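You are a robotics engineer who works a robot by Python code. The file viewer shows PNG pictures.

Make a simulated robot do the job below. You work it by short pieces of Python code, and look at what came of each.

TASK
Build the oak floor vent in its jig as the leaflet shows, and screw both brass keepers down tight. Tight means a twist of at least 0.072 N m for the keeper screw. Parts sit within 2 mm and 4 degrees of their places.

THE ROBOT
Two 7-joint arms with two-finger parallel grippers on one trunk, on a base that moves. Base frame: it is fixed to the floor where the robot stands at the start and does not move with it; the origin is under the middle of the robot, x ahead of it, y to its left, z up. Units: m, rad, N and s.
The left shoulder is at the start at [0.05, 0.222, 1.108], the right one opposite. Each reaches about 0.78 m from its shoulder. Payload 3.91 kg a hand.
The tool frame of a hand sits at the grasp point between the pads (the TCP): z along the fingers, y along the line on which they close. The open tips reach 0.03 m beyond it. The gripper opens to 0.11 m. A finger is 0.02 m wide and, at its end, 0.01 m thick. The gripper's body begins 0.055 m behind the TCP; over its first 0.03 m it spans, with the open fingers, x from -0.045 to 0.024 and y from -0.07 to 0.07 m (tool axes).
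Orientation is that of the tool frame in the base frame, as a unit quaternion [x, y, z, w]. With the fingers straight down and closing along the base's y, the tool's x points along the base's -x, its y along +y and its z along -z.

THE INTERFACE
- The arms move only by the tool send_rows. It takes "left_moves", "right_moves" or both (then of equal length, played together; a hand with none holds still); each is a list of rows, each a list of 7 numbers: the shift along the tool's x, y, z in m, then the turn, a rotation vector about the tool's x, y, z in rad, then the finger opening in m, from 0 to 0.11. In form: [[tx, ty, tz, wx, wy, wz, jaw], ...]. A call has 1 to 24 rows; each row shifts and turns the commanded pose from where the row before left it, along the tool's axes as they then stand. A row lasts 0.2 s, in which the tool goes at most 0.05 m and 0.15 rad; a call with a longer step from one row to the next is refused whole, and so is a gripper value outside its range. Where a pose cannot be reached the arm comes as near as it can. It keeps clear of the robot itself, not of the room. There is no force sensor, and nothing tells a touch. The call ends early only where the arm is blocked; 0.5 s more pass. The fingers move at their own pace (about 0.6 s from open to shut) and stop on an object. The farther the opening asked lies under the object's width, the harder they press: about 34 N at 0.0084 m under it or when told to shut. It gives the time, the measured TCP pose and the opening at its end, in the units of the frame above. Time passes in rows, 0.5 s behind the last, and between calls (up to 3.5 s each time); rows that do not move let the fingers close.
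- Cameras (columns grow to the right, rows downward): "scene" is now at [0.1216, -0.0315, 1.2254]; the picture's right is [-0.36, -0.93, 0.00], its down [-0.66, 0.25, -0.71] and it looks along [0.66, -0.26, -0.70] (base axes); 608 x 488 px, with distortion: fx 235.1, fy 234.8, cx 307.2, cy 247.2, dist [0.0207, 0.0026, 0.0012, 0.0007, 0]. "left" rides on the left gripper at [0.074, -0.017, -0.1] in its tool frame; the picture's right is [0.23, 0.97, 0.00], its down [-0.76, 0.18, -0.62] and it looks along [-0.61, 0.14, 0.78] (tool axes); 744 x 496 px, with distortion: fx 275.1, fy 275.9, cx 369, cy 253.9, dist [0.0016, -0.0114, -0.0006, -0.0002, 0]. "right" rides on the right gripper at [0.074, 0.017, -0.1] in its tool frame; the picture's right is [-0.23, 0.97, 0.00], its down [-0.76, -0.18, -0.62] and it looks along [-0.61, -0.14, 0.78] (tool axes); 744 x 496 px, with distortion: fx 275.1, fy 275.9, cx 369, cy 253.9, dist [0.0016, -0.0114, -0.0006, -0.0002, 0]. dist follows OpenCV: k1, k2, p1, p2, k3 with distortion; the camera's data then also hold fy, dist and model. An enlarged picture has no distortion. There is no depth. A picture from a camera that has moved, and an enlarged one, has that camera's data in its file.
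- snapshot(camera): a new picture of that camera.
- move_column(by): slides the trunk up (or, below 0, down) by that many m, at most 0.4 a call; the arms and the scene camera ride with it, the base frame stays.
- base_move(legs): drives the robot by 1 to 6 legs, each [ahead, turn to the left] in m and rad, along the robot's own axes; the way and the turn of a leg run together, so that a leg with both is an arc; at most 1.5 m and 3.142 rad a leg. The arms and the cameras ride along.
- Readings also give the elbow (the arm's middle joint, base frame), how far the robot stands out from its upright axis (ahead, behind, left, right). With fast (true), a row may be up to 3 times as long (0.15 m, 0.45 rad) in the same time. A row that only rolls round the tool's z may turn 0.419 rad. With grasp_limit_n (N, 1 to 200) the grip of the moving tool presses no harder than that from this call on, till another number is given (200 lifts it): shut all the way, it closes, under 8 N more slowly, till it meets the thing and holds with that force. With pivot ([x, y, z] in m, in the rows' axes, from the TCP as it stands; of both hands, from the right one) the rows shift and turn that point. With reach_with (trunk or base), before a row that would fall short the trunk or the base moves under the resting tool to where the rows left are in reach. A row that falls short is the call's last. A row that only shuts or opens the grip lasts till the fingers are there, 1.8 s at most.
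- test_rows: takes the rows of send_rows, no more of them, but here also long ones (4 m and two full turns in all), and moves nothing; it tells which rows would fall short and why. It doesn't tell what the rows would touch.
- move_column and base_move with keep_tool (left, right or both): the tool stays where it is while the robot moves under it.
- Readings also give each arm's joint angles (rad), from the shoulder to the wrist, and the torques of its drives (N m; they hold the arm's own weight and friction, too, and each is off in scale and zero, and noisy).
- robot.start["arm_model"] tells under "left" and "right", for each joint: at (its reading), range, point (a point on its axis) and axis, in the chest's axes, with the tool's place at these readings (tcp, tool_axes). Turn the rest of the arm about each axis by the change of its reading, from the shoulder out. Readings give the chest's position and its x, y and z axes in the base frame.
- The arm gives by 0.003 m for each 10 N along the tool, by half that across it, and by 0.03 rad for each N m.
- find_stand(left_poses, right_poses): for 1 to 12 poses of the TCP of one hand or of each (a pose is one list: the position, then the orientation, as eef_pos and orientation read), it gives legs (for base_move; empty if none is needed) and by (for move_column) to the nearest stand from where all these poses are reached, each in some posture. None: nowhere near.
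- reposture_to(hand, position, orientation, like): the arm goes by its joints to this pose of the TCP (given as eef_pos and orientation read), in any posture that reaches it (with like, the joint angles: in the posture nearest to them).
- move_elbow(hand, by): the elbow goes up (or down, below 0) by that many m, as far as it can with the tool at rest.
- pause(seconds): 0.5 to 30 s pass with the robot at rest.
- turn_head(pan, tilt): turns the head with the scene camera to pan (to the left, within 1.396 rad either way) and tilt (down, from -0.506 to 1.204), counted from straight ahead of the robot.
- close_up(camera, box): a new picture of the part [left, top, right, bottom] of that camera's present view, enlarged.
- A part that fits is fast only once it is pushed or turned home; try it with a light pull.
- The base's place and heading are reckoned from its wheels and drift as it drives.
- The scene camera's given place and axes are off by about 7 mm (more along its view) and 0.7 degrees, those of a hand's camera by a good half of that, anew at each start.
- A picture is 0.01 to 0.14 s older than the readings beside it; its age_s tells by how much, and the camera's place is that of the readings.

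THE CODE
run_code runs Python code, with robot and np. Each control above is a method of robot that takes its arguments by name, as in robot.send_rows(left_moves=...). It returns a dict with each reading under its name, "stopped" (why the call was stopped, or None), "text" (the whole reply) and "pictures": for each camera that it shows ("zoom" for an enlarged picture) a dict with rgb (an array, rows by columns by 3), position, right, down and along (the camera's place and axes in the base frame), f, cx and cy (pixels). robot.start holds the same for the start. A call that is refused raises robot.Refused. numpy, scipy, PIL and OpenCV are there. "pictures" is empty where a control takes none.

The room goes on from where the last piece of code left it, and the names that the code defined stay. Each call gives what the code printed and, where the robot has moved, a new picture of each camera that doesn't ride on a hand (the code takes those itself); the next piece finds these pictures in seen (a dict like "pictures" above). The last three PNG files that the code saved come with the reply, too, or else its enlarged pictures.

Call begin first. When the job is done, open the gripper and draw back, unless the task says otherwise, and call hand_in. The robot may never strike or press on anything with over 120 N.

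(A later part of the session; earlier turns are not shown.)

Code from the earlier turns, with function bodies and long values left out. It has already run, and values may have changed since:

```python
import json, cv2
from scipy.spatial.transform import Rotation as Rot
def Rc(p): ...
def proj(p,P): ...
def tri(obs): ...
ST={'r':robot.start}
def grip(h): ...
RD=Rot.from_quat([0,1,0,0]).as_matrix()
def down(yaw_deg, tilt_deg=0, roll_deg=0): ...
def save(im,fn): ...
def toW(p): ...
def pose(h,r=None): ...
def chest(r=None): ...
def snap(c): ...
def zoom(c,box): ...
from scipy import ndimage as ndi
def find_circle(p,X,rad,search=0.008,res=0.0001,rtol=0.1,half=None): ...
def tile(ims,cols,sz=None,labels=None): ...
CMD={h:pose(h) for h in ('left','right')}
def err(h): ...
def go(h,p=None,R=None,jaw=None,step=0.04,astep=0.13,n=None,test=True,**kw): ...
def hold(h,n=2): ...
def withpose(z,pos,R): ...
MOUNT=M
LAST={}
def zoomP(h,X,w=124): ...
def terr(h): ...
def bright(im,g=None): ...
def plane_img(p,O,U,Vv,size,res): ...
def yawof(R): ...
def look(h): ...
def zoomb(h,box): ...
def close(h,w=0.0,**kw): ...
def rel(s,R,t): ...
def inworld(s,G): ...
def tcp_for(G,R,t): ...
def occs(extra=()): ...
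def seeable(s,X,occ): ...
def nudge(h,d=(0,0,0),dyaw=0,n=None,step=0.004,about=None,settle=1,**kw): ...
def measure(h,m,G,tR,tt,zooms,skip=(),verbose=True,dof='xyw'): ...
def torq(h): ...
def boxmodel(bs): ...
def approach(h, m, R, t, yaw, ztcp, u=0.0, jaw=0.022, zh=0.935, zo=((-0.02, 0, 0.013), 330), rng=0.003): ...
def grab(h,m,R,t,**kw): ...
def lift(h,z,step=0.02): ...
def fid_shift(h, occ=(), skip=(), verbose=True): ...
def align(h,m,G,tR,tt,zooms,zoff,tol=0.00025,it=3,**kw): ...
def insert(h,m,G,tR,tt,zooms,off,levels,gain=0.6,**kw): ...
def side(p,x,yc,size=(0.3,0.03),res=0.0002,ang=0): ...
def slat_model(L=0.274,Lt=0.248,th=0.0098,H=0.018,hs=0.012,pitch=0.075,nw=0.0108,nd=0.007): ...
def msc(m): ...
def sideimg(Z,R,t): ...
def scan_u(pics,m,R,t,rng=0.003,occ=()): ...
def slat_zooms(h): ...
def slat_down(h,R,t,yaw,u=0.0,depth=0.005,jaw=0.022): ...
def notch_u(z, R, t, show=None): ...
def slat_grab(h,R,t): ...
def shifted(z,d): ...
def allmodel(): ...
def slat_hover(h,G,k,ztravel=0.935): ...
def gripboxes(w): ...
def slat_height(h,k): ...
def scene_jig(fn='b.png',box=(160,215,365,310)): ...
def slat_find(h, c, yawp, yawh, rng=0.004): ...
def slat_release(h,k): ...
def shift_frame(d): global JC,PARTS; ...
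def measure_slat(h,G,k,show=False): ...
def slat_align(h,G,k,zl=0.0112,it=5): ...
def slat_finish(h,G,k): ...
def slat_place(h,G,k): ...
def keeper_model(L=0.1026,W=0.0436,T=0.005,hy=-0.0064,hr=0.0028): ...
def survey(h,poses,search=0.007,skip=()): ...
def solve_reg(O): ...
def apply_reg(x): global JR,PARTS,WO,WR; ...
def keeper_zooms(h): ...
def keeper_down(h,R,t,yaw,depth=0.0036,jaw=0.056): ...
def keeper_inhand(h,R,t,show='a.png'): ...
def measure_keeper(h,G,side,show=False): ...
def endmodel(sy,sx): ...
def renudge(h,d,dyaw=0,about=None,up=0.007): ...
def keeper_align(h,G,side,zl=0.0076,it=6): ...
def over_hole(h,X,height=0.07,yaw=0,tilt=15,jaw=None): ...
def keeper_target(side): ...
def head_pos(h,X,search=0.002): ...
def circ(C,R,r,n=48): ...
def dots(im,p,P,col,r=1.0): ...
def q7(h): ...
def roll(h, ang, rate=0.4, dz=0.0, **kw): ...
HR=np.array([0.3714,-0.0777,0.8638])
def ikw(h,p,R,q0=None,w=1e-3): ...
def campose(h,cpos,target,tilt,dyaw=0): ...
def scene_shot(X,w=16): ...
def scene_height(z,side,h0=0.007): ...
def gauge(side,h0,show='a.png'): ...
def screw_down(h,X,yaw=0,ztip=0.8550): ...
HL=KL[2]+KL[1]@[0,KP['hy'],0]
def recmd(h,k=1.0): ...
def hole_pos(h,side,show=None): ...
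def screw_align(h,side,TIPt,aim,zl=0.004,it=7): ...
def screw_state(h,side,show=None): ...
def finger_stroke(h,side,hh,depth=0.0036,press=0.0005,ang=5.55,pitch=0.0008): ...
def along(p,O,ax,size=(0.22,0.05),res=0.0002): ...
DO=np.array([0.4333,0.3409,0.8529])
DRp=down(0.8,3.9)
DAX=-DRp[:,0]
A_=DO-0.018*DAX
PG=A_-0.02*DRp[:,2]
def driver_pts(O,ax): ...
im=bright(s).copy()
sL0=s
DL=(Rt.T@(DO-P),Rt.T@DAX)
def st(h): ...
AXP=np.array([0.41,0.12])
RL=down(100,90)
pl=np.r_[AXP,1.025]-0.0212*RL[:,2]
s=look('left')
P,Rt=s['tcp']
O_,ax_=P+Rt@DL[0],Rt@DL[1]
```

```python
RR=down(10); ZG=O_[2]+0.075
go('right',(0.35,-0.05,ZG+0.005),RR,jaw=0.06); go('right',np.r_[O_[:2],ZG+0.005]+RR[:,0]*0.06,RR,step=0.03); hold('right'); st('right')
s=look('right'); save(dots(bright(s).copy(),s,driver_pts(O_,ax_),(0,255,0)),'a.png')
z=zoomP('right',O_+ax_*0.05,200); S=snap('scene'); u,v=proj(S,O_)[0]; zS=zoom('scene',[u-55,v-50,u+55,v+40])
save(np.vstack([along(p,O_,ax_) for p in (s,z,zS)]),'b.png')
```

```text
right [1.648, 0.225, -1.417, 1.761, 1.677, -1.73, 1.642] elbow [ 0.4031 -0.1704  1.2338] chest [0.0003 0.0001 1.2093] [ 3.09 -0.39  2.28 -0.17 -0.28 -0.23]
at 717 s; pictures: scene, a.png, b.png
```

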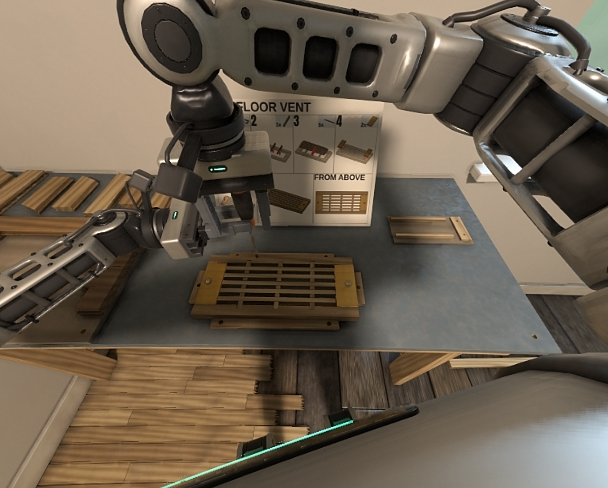

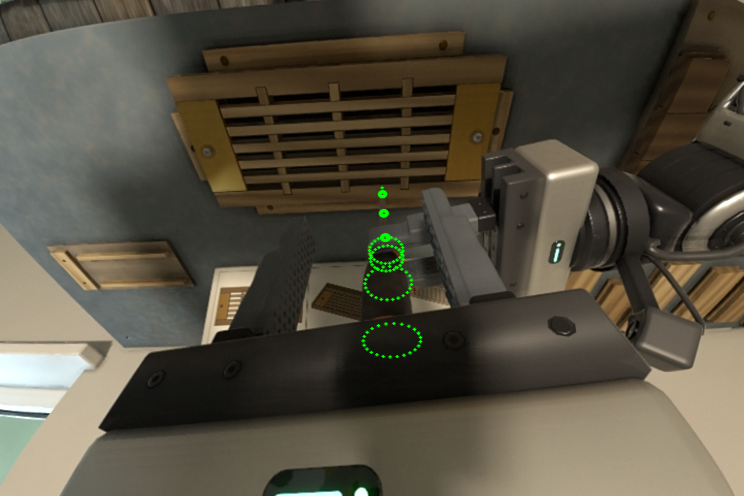

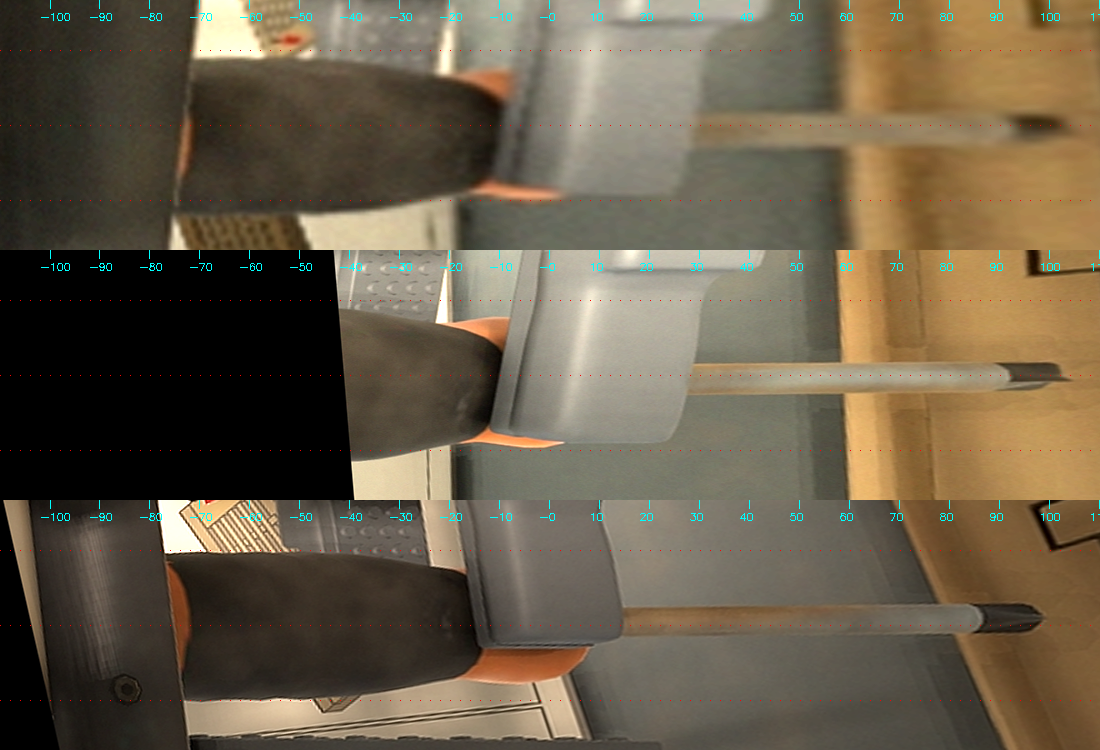

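```python
# corrected line of the driver (seen along x): offsets toward -y
wv=np.array([0.174,-0.985,0]); O2=O_+wv*0.0013; ax2=ax_-wv*0.0105; ax2/=np.linalg.norm(ax2)
sl=look('left'); P,Rt=sl['tcp']; DL=(Rt.T@(O2-P),Rt.T@ax2); print(DL)
Rfix=Rot.align_vectors([[0,0,-1]],[ax2])[0].as_matrix(); p,R=CMD['left']; go('left',p,Rfix@R,n=2); hold('left')
sl=look('left'); P,Rt=sl['tcp']; O_,ax_=P+Rt@DL[0],Rt@DL[1]; print(O_,ax_)
recmd('right',0.8)
go('right',O_-ax_*0.075,RR,step=0.012); hold('right'); st('right')
s=look('right'); sl=look('left'); P,Rt=sl['tcp']; O_,ax_=P+Rt@DL[0],Rt@DL[1]; Pr,Rr=s['tcp']
print('driver in right tool',Rr.T@(O_-Pr),Rr.T@ax_)
zl=zoomb('left',[290,0,530,200]); im=dots(bright(zl).copy(),zl,driver_pts(O_,ax_),(0,255,0))
fp=np.array([[sx*0.0095,y,z_] for sx in (-1,1) for y in (0.03,0.04) for z_ in np.linspace(0,0.03,8)])@Rr.T+Pr
save(dots(im,zl,fp,(255,0,0)),'a.png')
z=zoomP('right',Pr+Rr@[0,0,0.04],260); save(dots(bright(z).copy(),z,driver_pts(O_,ax_),(0,255,0)),'b.png')
```

```text
(array([-0.0177,  0.0003,  0.0226]), array([-0.9999, -0.0003, -0.0127]))
[0.4113 0.1194 1.0086] [ 0.0008 -0.     -1.    ]
right [1.634, 0.215, -1.445, 1.555, 1.63, -1.709, 1.442] elbow [ 0.404  -0.1672  1.2339] chest [ 0.     -0.0006  1.2105] [-0.71  1.07 -1.82  0.25 -0.06 -0.  ]
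driver in right tool [-0.001  -0.0015  0.074 ] [ 0.0007 -0.0028  1.    ]
at 720 s; pictures: scene, a.png, b.png
```

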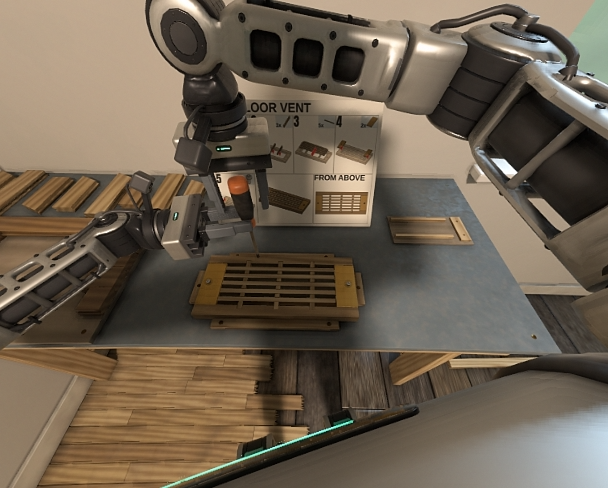

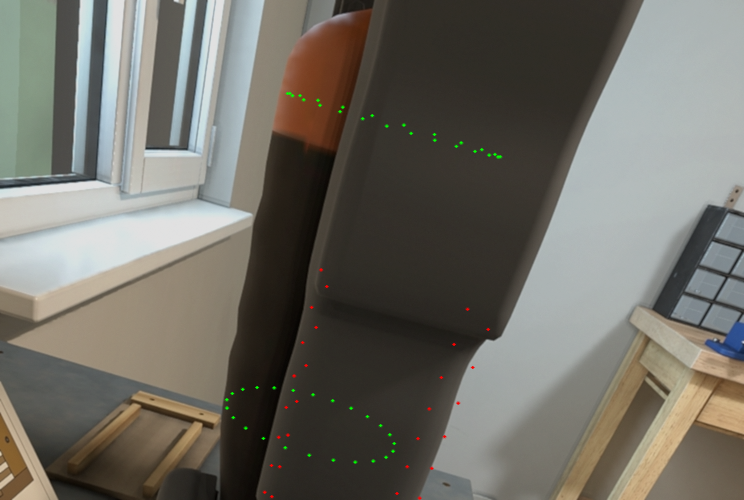

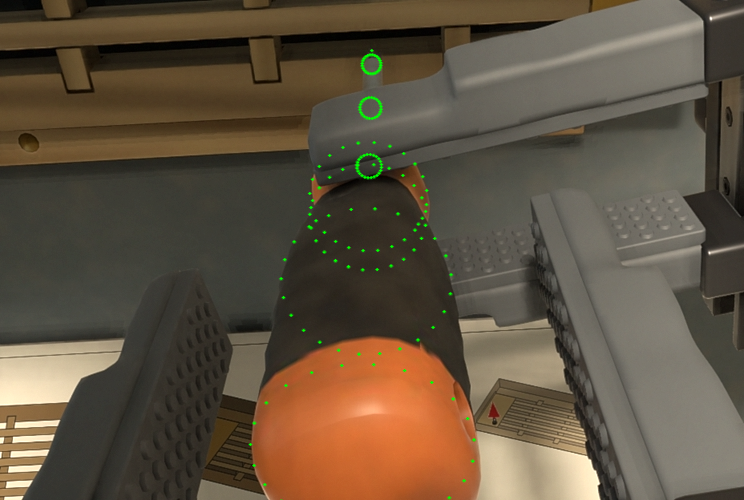

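```python
for i in range(3):
    s=look('right'); sl=look('left'); P,Rt=sl['tcp']; O_,ax_=P+Rt@DL[0],Rt@DL[1]; Pr,Rr=s['tcp']
    g=Rr.T@(O_-ax_*0.07-Pr); print(g*1000)
    if np.abs(g[:2]).max()<0.0005 or i==2: break
    nudge('right',0.75*Rr@np.r_[g[:2],0])
print('right grip',close('right')); print(torq('right'),torq('left'))
HAND={'left':CMD['left'],'right':CMD['right']}
s=look('right'); sl=look('left'); HANDM={'left':sl['tcp'],'right':s['tcp']}
assert grip('right')>0.025
print(close('left',0.055))
p,R=CMD['left']; go('left',p-R[:,2]*0.07,step=0.015); hold('left'); print(grip('right'))
s=look('right'); Pr,Rr=s['tcp']; DRt=(Rr.T@(O_-Pr),Rr.T@ax_); print(DRt)
z=zoomP('right',Pr+Rr@[0,0,0.07],200); save(dots(bright(z).copy(),z,driver_pts(Pr+Rr@[0,0,0.074],Rr[:,2]),(0,255,0)),'b.png')
sl=look('left'); save(sl,'a.png')
```

```text
[-1.0227 -1.2862  3.9839]
[-0.0923 -0.4262  4.3904]
right grip 0.0289
[ 8.36  0.43  6.7  -0.22  0.06 -0.17 -0.03] [ 6.64  2.3   4.95  4.58  1.18 -0.15  0.09]
0.0553
0.0289
(array([-0.0005, -0.0012,  0.0746]), array([ 0.0007, -0.0052,  1.    ]))
at 725 s; pictures: scene, b.png, a.png
```

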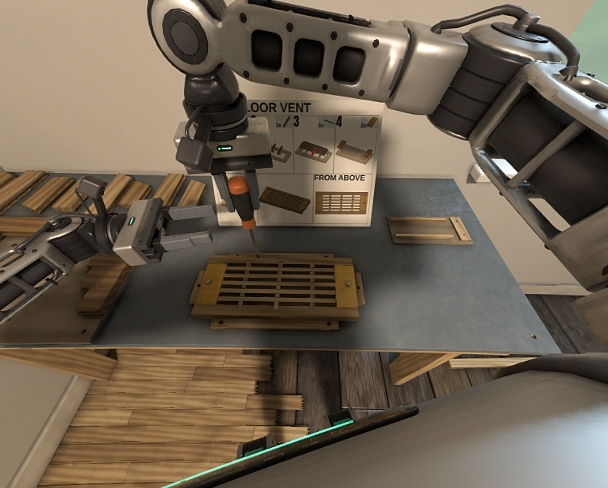

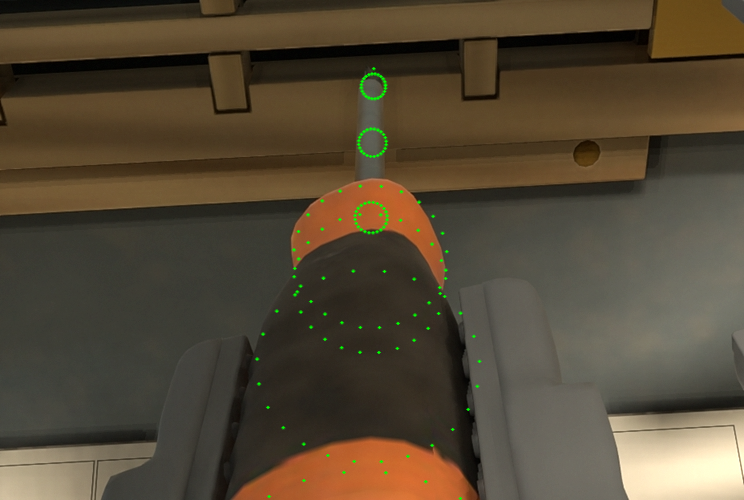

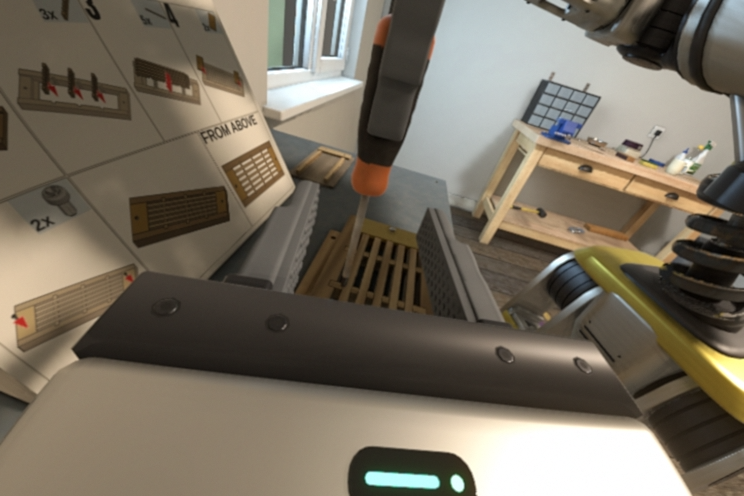

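```python
p,R=CMD['left']; go('left',p-R[:,2]*0.02+[0,0,-0.06],jaw=0.11,step=0.03); hold('left',2)
nudge('right',(0,0,0.03),step=0.015)
sl=look('left'); ims=[]; TZ=[]
q0=q7('right')
for a_ in (0,-np.pi/4,-np.pi/4,-np.pi/2,-np.pi/2):
    if a_: roll('right',a_); hold('right',1)
    s=look('right'); Pr,Rr=s['tcp']; T_=Pr+Rr@[0,0,0.179]; sl=look('left'); z=zoomP('left',T_+[0,0,0.004],50)
    TZ.append((z,Pr,Rr)); ims.append(along(z,T_-Rr[:,2]*0.004,Rr[:,2],size=(0.03,0.014),res=0.00005))
ims=[np.rot90(i,-1).copy() for i in ims]
for im in ims:
    cv2.line(im,(140,0),(140,600),(255,0,0),1); cv2.line(im,(0,380),(280,380),(255,0,0),1)
save(np.hstack(ims),'a.png'); save(sl,'b.png'); print(sl['position'],T_)
```

```text
Traceback (most recent call last):
  File "code115", line 9, in <module>
    TZ.append((z,Pr,Rr)); ims.append(along(z,T_-Rr[:,2]*0.004,Rr[:,2],size=(0.03,0.014),res=0.00005))
                                     ~~~~~^^^^^^^^^^^^^^^^^^^^^^^^^^^^^^^^^^^^^^^^^^^^^^^^^^^^^^^^^^
  File "code107", line 11, in along
    for u in range(0,W,10): im[int(H/2+t_/res),u]=(255,0,0)
                            ~~^^^^^^^^^^^^^^^^^^^
IndexError: index 440 is out of bounds for axis 0 with size 280
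at 728 s; pictures: scene, 2208_zoom.png
```

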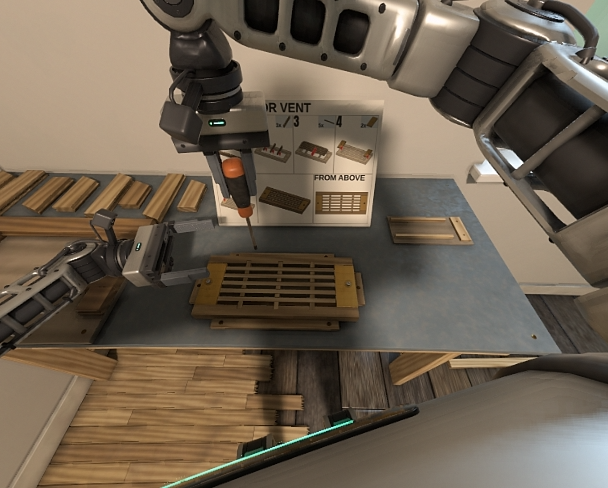

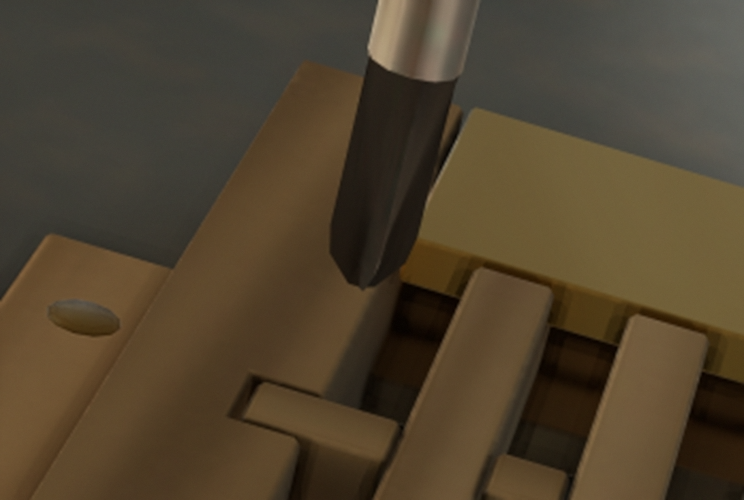

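```python
def sideview(p,O,size=(0.016,0.03),res=0.00005,axis=np.array([0,0,-1.])):
    v=O-p['position']; v-=axis*(v@axis); v/=np.linalg.norm(v); w=np.cross(v,-axis)
    return bright(plane_img(p,O,w,axis,size,res)).copy(),w
ims=[]; TZ=[]
s=look('right'); Pr,Rr=s['tcp']; T0=Pr+Rr@[0,0,0.179]; sl=look('left')
for a_ in (0,-np.pi/4,-np.pi/4,-np.pi/2,-np.pi/2):
    if a_: roll('right',a_); hold('right',1)
    s=look('right'); Pr,Rr=s['tcp']; T_=Pr+Rr@[0,0,0.179]; sl2=look('left'); z=zoomP('left',T0+[0,0,0.004],50); z=withpose(z,sl['position'],Rc(sl))
    TZ.append((z,Pr,Rr)); im,w=sideview(z,T0+[0,0,0.004],(0.014,0.03)); print(np.round((T_-T0)*1000,2),'w in tool',np.round(Rr.T@w,2),q7('right'),np.round((sl2['position']-sl['position'])*1000,2))
    cv2.line(im,(140,0),(140,600),(255,0,0),1); cv2.line(im,(0,380),(280,380),(255,0,0),1); ims.append(im)
save(np.hstack(ims),'a.png'); print(sl['position'],T0,w)
```

```text
[0. 0. 0.] w in tool [ 1.    0.08 -0.  ] 1.435 [0. 0. 0.]
[0.08 0.38 0.06] w in tool [0.64 0.77 0.  ] 0.644 [-0.01  0.32 -0.32]
[ 0.02 -0.22 -0.33] w in tool [-0.09  1.    0.  ] -0.14 [-0.05  0.04 -0.19]
[0.87 0.22 0.04] w in tool [-1.   -0.08 -0.  ] -1.709 [ 0.1   0.09 -0.77]
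[ 0.06 -1.92 -0.57] w in tool [-0.19 -0.98  0.01] -3.007 [ 0.21  0.15 -0.51]
[0.3909 0.3313 1.0339] [0.4103 0.12   0.9342] [-0.9958 -0.0913 -0.    ]
at 733 s; pictures: scene, a.png
```

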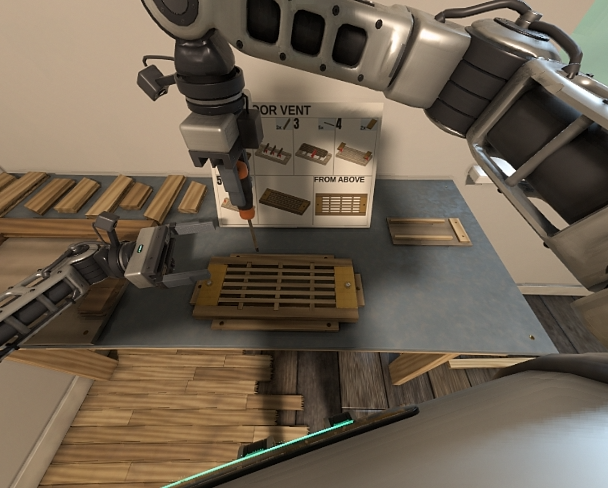

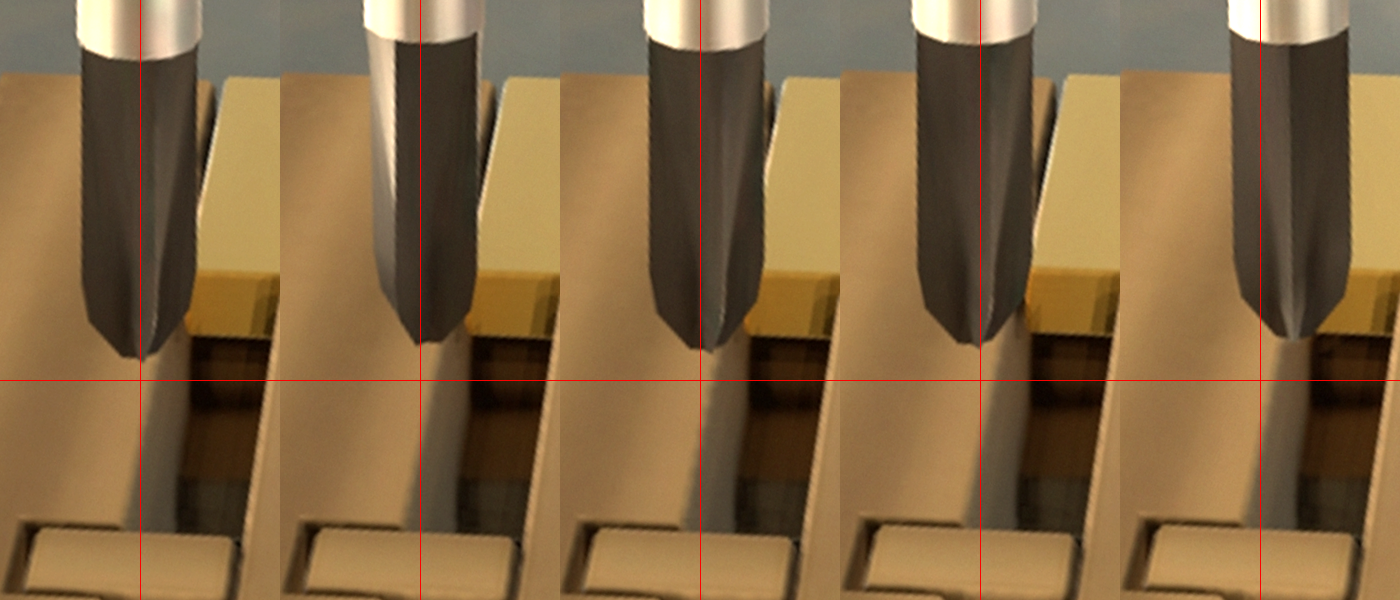

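```python
recmd('right'); roll('right',1.5); hold('right',1); st('right'); recmd('right')
TIPD=np.array([0,0,0.1777]); BLADE=-11.5
def watch(side):
    H_=HL if side=='L' else HR
    R=down(100,90); cam=np.r_[H_[:2],1.035]-R[:,2]*0.225
    return cam-R@MOUNT['left'][0],R
pl,Rl=watch('L'); print(pl)
go('left',(pl[0],pl[1],0.99),Rl,step=0.03); go('left',pl,Rl,step=0.02); hold('left'); st('left')
p,R=CMD['right']; Rv=down(yawof(R@RD.T))
go('right',HL+[0,0,0.03]-Rv@TIPD,Rv,step=0.02); hold('right'); st('right')
sl=look('left'); s=look('right')
zl=zoomP('left',HL+[0,0,0.012],70); zr=zoomP('right',HL+[0,0,0.01],62)
save(sl,'a.png'); save(np.vstack([bright(zl),bright(zr)]),'b.png')
```

```text
right [1.677, 0.211, -1.407, 1.527, 1.674, -1.758, -1.517] elbow [ 0.3994 -0.1628  1.2436] chest [ 0.0007 -0.0011  1.2119] [ 0.79 -0.09 -0.24  0.2  -0.09  0.31]
[0.3329 0.3512 0.9638]
left [0.586, 0.967, -0.887, 1.216, -0.398, 1.525, -1.915] elbow [0.0338 0.4842 1.0713] chest [0.0008 0.     1.2129] [-0.05 -0.81  0.84 -0.15 -0.1   0.29]
right [1.651, -0.173, -1.487, 1.171, 1.614, -1.665, -1.501] elbow [ 0.3661 -0.0544  1.2321] chest [0.0002 0.0002 1.2079] [ 2.83  1.12  0.2   0.13 -0.1  -0.06]
at 740 s; pictures: scene, a.png, b.png
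```

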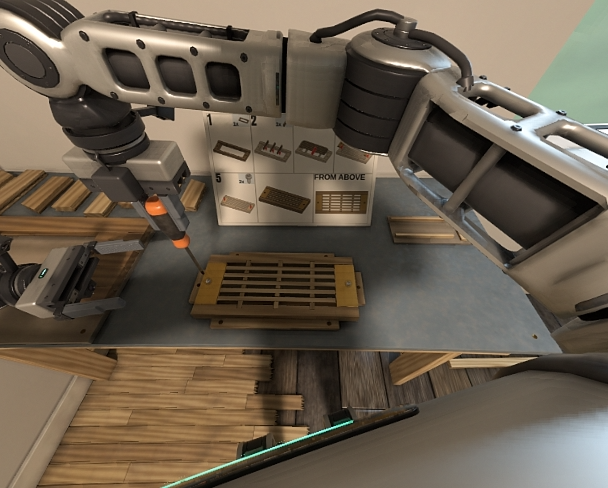

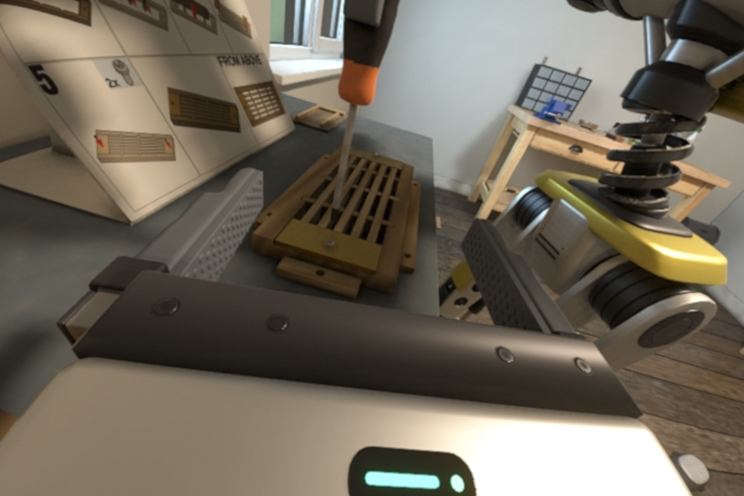

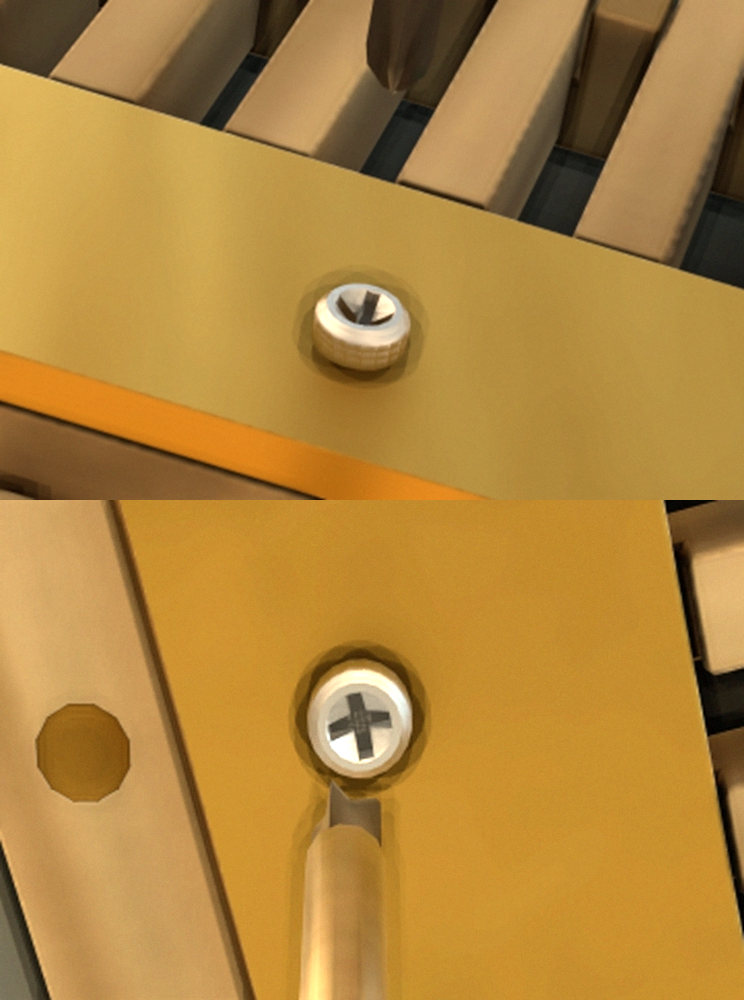

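```python
def slot_angle(z,Y):
    th=np.radians(np.arange(0,360,3)); g=z['rgb'].astype(np.float32).mean(2); acc=0
    for r_,dz in ((0.0020,-0.0007),(0.0023,-0.0005),(0.0025,-0.0003)):
        uv=proj(z,Y+np.c_[r_*np.cos(th),r_*np.sin(th),0*th+dz]); v=np.log(ndi.map_coordinates(g,uv.T[::-1],order=1)+5); acc=acc+(-(v-v.mean())*np.exp(4j*th)).mean()
    return np.degrees(np.angle(acc))/4%90,abs(acc)/3
def head3d(side,h0):
    H_=HL if side=='L' else HR; X=np.r_[H_[:2],0.8638+h0]
    sl=look('left'); s=look('right')
    zr=zoomP('right',X,62); Yr,rr,sv,vis=find_circle(zr,X+[0,0,-0.0008],0.0045,search=0.003,res=0.00008,rtol=0.02); Yr2,rr,sv,vis=find_circle(zr,Yr+[0,0,0.0008],0.0036,search=0.0008,res=0.00006,rtol=0.02)
    zl=zoomP('left',X,50); Yl,rl,sv,vis=find_circle(zl,np.r_[Yr2[:2],X[2]],0.0036,search=0.003,res=0.00008,rtol=0.02)
    Y,e=tri([(zr,*proj(zr,Yr2)[0]),(zl,*proj(zl,Yl)[0])])
    im=np.hstack([dots(bright(zr).copy(),zr,circ(Yr2,np.eye(3),0.0036,16),(255,0,0)),dots(bright(zl).copy(),zl,circ(Yl,np.eye(3),0.0036,16),(255,0,0))])
    return Y,e,slot_angle(zr,Yr2),im
Y,e,sa_,im=head3d('L',0.0053); print(Y,(Y[2]-0.8638)*1000,e,sa_); save(im,'a.png')
def blade_angle():
    P,Rt=LAST['right']['tcp']; d=Rt@[np.cos(np.radians(BLADE)),np.sin(np.radians(BLADE)),0]; return np.degrees(np.arctan2(d[1],d[0]))%90
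print(blade_angle(),q7('right'))
```

```text
[0.3732 0.2308 0.869 ] 5.163708207863715 [array([2.6, 4.4]), array([-5.1,  0.4])] (np.float64(87.25751255705872), np.float64(0.24074511376793647))
10.119000215785075 -1.501
at 740 s; pictures: a.png
```

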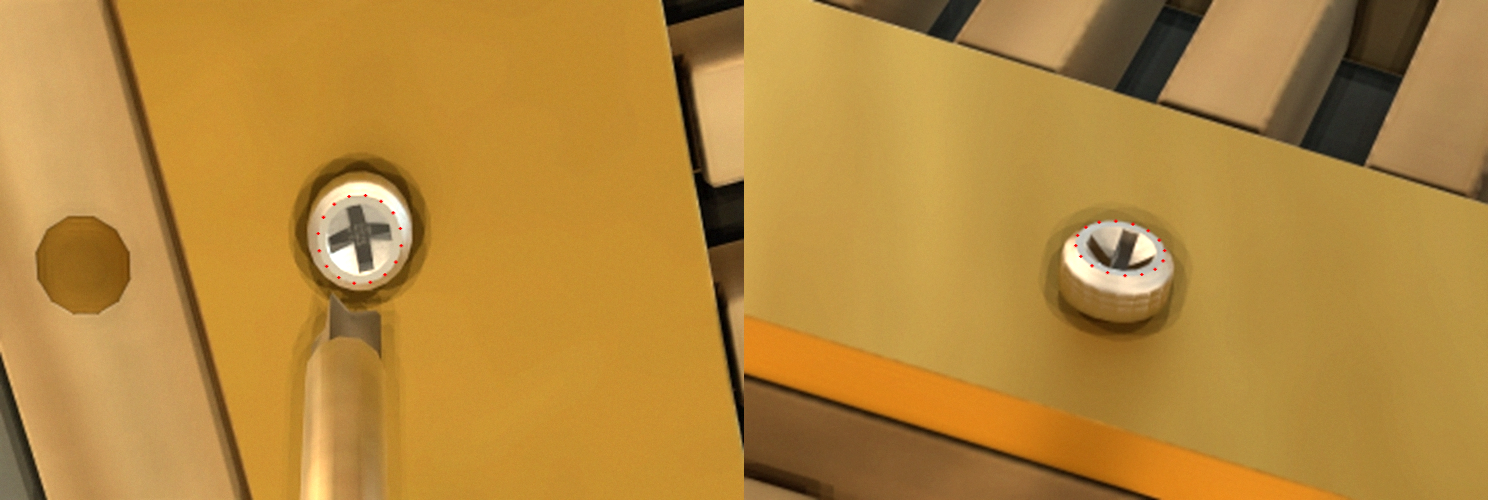

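```python
def match_blades(slot,qmin=-2.88):
    look('right'); b=blade_angle(); cw=np.radians((b-slot)%90)   # clockwise roll that matches
    q=q7('right')+cw
    while q-np.pi/2>=qmin: q-=np.pi/2
    while q<qmin: q+=np.pi/2
    roll('right',q-q7('right')); hold('right',1); look('right'); print('blade',round(blade_angle(),1),'slot',round(slot,1),'q7',q7('right'))
def tip_off(Yh,show=None):
    s=look('right'); P,Rt=s['tcp']; zr=zoomP('right',Yh,62)
    Yr,rr,sv,vis=find_circle(zr,Yh+[0,0,-0.0008],0.0045,search=0.002,res=0.00008,rtol=0.02)
    off=P+Rt@TIPD-(Yr+[0,0,0.0008])
    if show:
        sl=look('left'); zl=zoomP('left',Yh+[0,0,0.003],42); im,w=sideview(zl,Yh+[0,0,0.002],(0.02,0.025))
        save(np.hstack([dots(bright(zr).copy(),zr,circ(Yr,np.eye(3),0.0045,16),(255,0,0))[:,170:574],im]),show)
    return off
def tip_align(Yh,zl=0.003,it=5,tol=0.0004):
    for i in range(it):
        off=tip_off(Yh,'a.png'); print('tip-head',np.round(off*1000,2))
        if np.abs(off[:2]).max()<tol and abs(off[2]-zl)<0.0012 or i==it-1: break
        g=1.0 if i==0 else 0.55
        d=np.array([-g*off[0],-g*off[1],(zl-off[2])*(1 if i==0 else 0.7)])
        if d[2]<-0.006: nudge('right',d+[0,0,0.004],step=0.005,settle=0); nudge('right',(0,0,-0.004),step=0.002)
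        else: renudge('right',d,up=0.004)
    return off
YH=Y.copy(); match_blades(sa_[0]); off=tip_align(YH); print(torq('right'))
```

```text
blade 87.0 slot 87.3 q7 -2.84
tip-head [ 0.34 -0.05 24.85]
tip-head [-0.67  0.31  2.8 ]
tip-head [-0.42  0.39  2.67]
tip-head [0.14 0.44 3.95]
tip-head [-0.48  0.34  2.93]
[ 8.6   0.58  6.75 -0.17  0.03  0.03 -0.04]
at 749 s; pictures: scene, a.png
```

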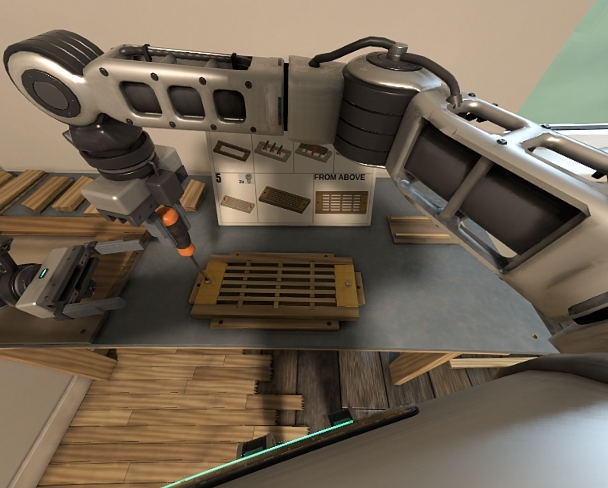

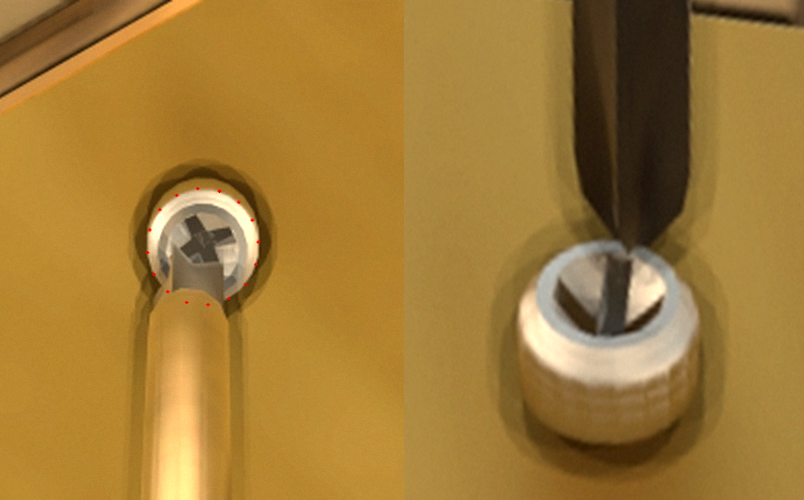

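```python
def side_shot(Yh,size=(0.02,0.025)):
    sl=look('left'); zl=zoomP('left',Yh+[0,0,0.003],42); return sideview(zl,Yh+[0,0,0.002],size)[0]
ims=[]
nudge('right',(0.0009,-0.0002,-0.003),step=0.001); ims.append(side_shot(YH)); print(tip_off(YH)*1000,torq('right'))
nudge('right',(0,0,-0.0025),step=0.001); ims.append(side_shot(YH)); print(tip_off(YH)*1000,torq('right'))
nudge('right',(0,0,-0.002),step=0.001); ims.append(side_shot(YH)); print(tip_off(YH)*1000,torq('right'))
save(np.hstack(ims),'a.png')
```

```text
[ 0.2475 -0.2047  0.4286] [ 8.09  0.44  6.41  0.05 -0.05  0.17 -0.06]
[ 0.3454 -0.0577 -1.3535] [ 8.08  0.37  6.57 -0.08 -0.04  0.12 -0.05]
[ 0.6435  0.2468 -2.9102] [ 8.22  0.09  6.2   0.09  0.07 -0.03 -0.04]
at 752 s; pictures: scene, a.png
```

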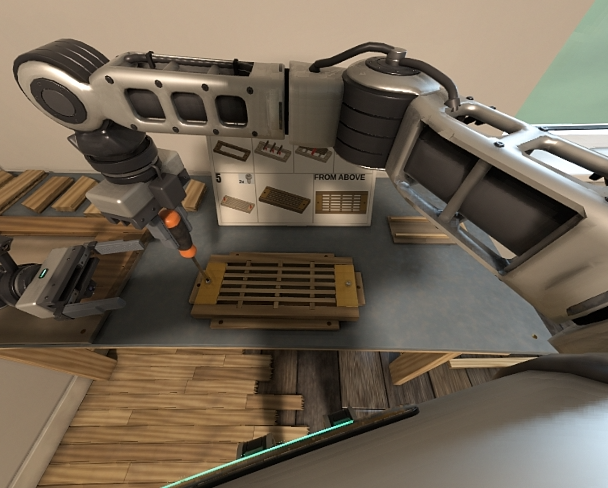

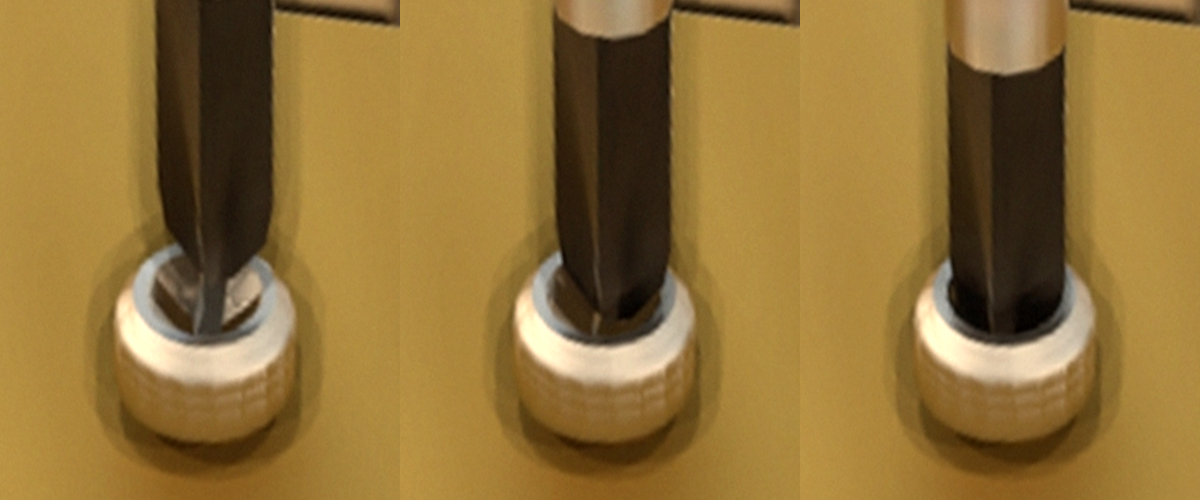

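```python
TL=[]
def drive(qend=2.8,step=0.14,stop=0.05,pitch=0.0008,shots=None,Yh=None,every=8):
    out=[]; i=0
    while q7('right')<qend-1e-3:
        a_=min(step,qend-q7('right'))
        if a_<0.02: break
        roll('right',a_,dz=pitch*a_/2/np.pi); t=torq('right'); out.append((q7('right'),t[6])); TL.append((ST['r']['clock'],q7('right'),t[6],pose('right')[0][2])); i+=1
        if shots is not None and i%every==0: shots.append(side_shot(Yh))
        if t[6]>=stop: print('torque rose'); break
    print(' '.join(f'{q_:.2f}:{t_:.2f}' for q_,t_ in out)); return out
nudge('right',(0,0,-0.002),step=0.001); ims=[side_shot(YH)]; print(tip_off(YH)*1000,torq('right'))
out=drive(qend=0.0,shots=ims,Yh=YH,every=5); print(tip_off(YH)*1000,torq('right'))
save(tile(ims,5,(300,375)),'a.png')
```

```text
[ 0.6269  0.29   -2.8762] [ 7.17 -0.01  4.9  -0.04  0.05  0.1  -0.02]
-2.70:-0.08 -2.56:0.01 -2.42:0.00 -2.28:-0.01 -2.14:-0.03 -2.00:0.01 -1.86:-0.02 -1.72:-0.02 -1.57:-0.01 -1.44:0.02 -1.29:-0.01 -1.16:-0.09 -1.02:0.00 -0.87:0.02 -0.74:0.02 -0.60:-0.01 -0.45:0.00 -0.32:0.00 -0.18:0.00 -0.04:0.00 0.00:0.03
[-0.4784 -0.4448 -3.2313] [6.37 0.56 4.49 0.   0.01 0.22 0.03]
at 765 s; pictures: scene, a.png
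```

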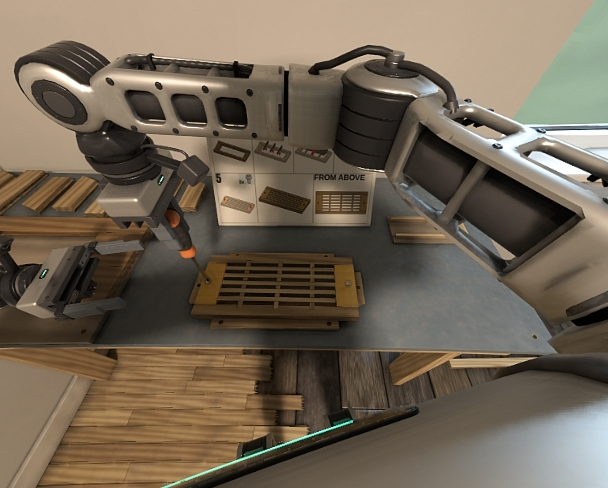

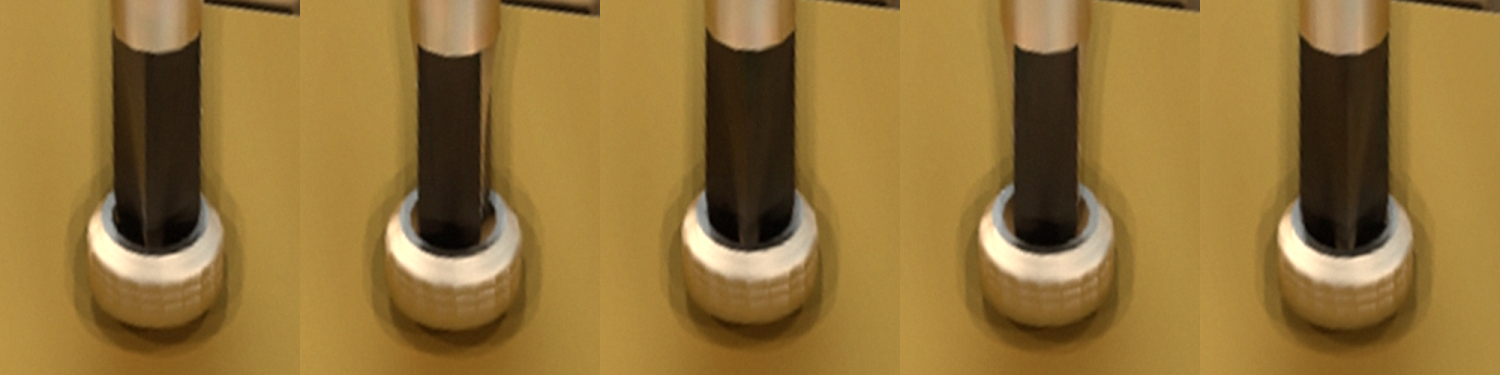

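```python
ims=[]; out=drive(qend=2.85,shots=ims,Yh=YH,every=5,stop=0.06); print(tip_off(YH)*1000,torq('right'))
ims.append(side_shot(YH)); save(tile(ims,5,(300,375)),'a.png')
```

```text
0.14:-0.03 0.28:-0.03 0.43:-0.01 0.56:-0.02 0.70:0.01 0.83:0.02 0.98:0.01 1.12:-0.02 1.25:0.00 1.40:0.02 1.53:0.00 1.68:0.01 1.82:0.00 1.96:-0.04 2.10:0.03 2.24:0.01 2.38:0.02 2.52:0.00 2.66:0.01 2.80:0.00 2.85:0.01
[ 0.3165  0.5307 -3.1579] [6.74 0.61 4.4  0.12 0.02 0.18 0.01]
at 778 s; pictures: scene, a.png
```

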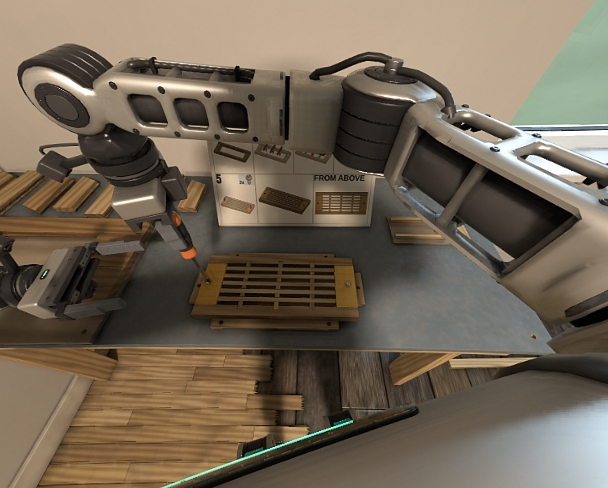

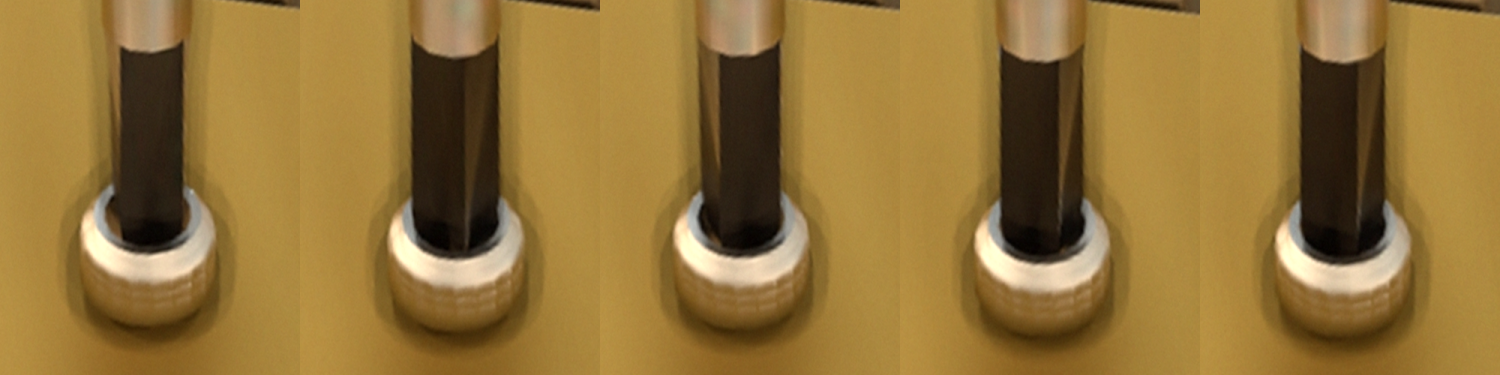

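```python
def lift_read(Yh,up=0.026):
    look('right'); b=blade_angle()
    nudge('right',(0,0,0.008),step=0.002,settle=0); nudge('right',(0,0,up-0.008),step=0.006)
    look('right'); zr=zoomP('right',Yh,62); Yr,rr,sv,vis=find_circle(zr,Yh+[0,0,-0.0008],0.0045,search=0.002,res=0.00008,rtol=0.02)
    Y2,rr,sv,vis=find_circle(zr,Yr+[0,0,0.0008],0.0036,search=0.0008,res=0.00006,rtol=0.02); a_=slot_angle(zr,Y2)
    print('blade was',round(b,1),'slot now',np.round(a_,2)); return a_[0],zr
def reseat(Yh,slot,preload=0.002,qmin=-2.88):
    match_blades(slot,qmin); off=tip_align(Yh,zl=0.002,it=3,tol=0.0008)
    nudge('right',(-0.5*off[0],-0.5*off[1],-0.0030-off[2]),step=0.0012,settle=0); nudge('right',(0,0,-preload),step=0.001)
    off=tip_off(Yh); print('seated',np.round(off*1000,2),torq('right')); return off
YH=YH+[0,0,-0.0007]
a_,zr=lift_read(YH); im0=side_shot(YH)
off=reseat(YH,a_); save(np.hstack([im0,side_shot(YH),bright(zr)[:,170:574]]),'a.png')
```

```text
blade was 31.1 slot now [33.49  0.25]
blade 33.3 slot 33.5 q7 -1.904
tip-head [ 0.45 -0.9  21.04]
tip-head [-0.71 -1.19  0.85]
tip-head [0.45 1.14 2.08]
seated [ 0.31 -0.26 -3.29] [ 7.61  0.25  5.83  0.29  0.16  0.2  -0.01]
at 790 s; pictures: scene, a.png
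```

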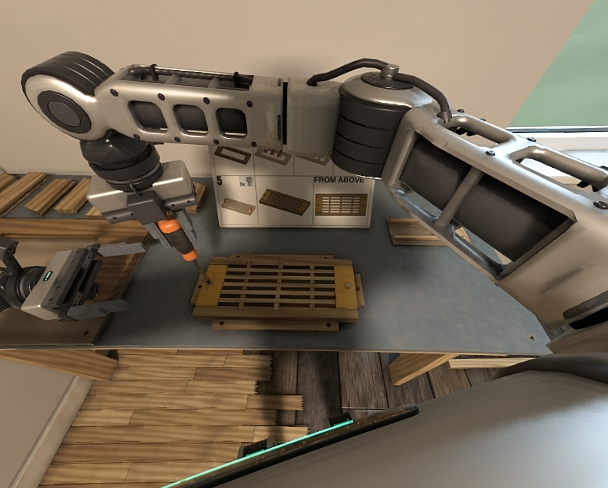

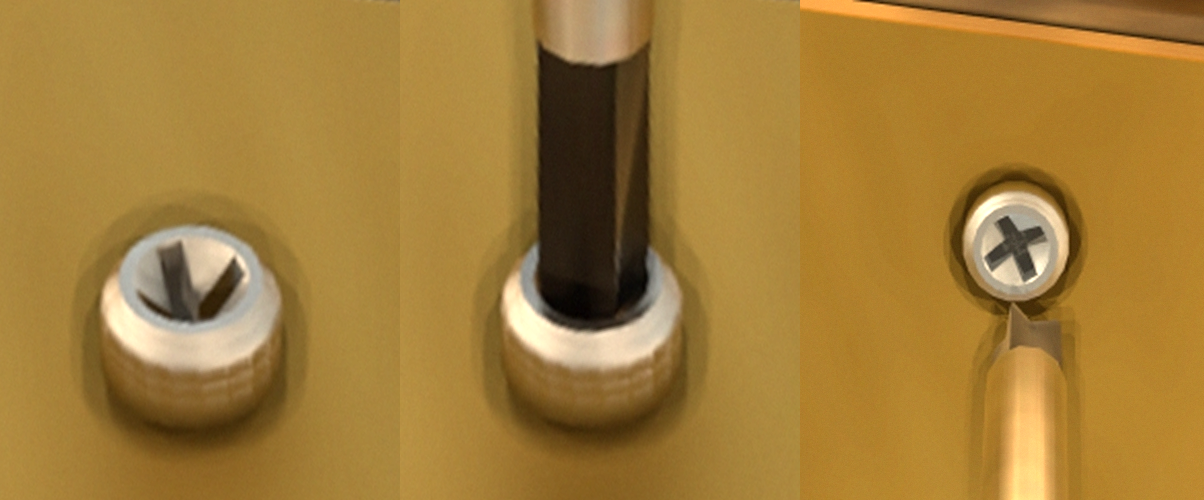

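```python
nudge('right',(0,0,-0.0012),step=0.001); print(torq('right'))
ims=[]; out=drive(qend=2.85,step=0.12,shots=ims,Yh=YH,every=8,stop=0.05); print(tip_off(YH)*1000,torq('right'))
ims.append(side_shot(YH)); save(tile(ims,5,(300,375)),'a.png')
```

```text
[ 7.03 -0.01  5.19  0.1   0.13  0.18 -0.05]
torque rose
-1.78:0.00 -1.67:0.00 -1.54:0.06
[ 0.215  -0.3265 -3.2806] [ 7.09 -0.68  5.05 -0.15 -0.04  0.51  0.06]
at 793 s; pictures: scene, a.png
```

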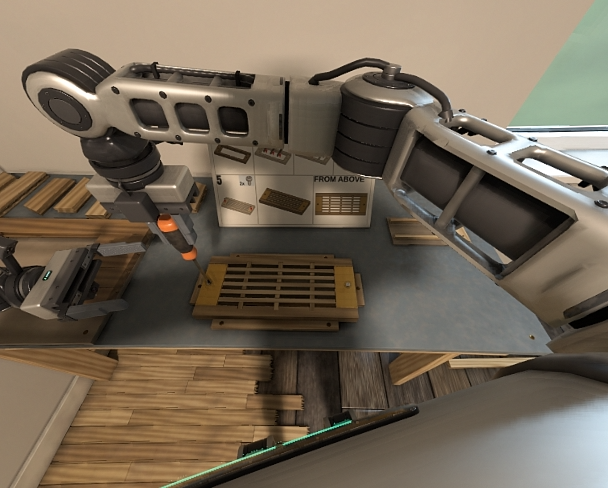

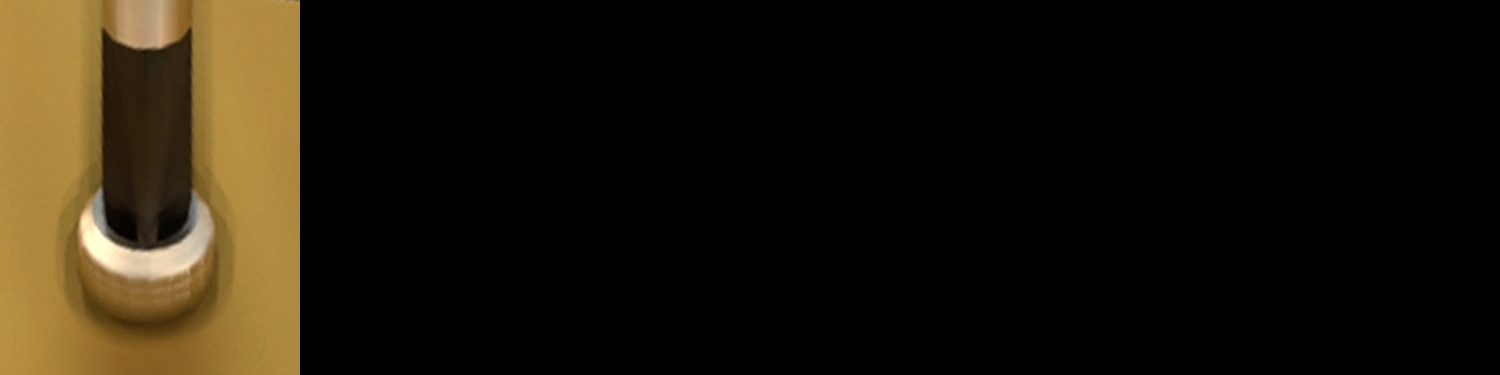

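```python
out=drive(qend=q7('right')+0.5,step=0.04,stop=0.10); print(tip_off(YH)*1000,torq('right'))
save(side_shot(YH),'a.png')
```

```text
-1.50:-0.02 -1.46:0.00 -1.42:0.03 -1.38:-0.08 -1.34:-0.08 -1.30:0.02 -1.26:-0.01 -1.23:0.04 -1.18:0.02 -1.14:-0.01 -1.11:-0.02 -1.06:0.04 -1.04:0.01
[ 0.0267 -0.3378 -3.4941] [ 6.06 -0.41  4.29 -0.05  0.06  0.52  0.01]
at 801 s; pictures: scene, a.png
```

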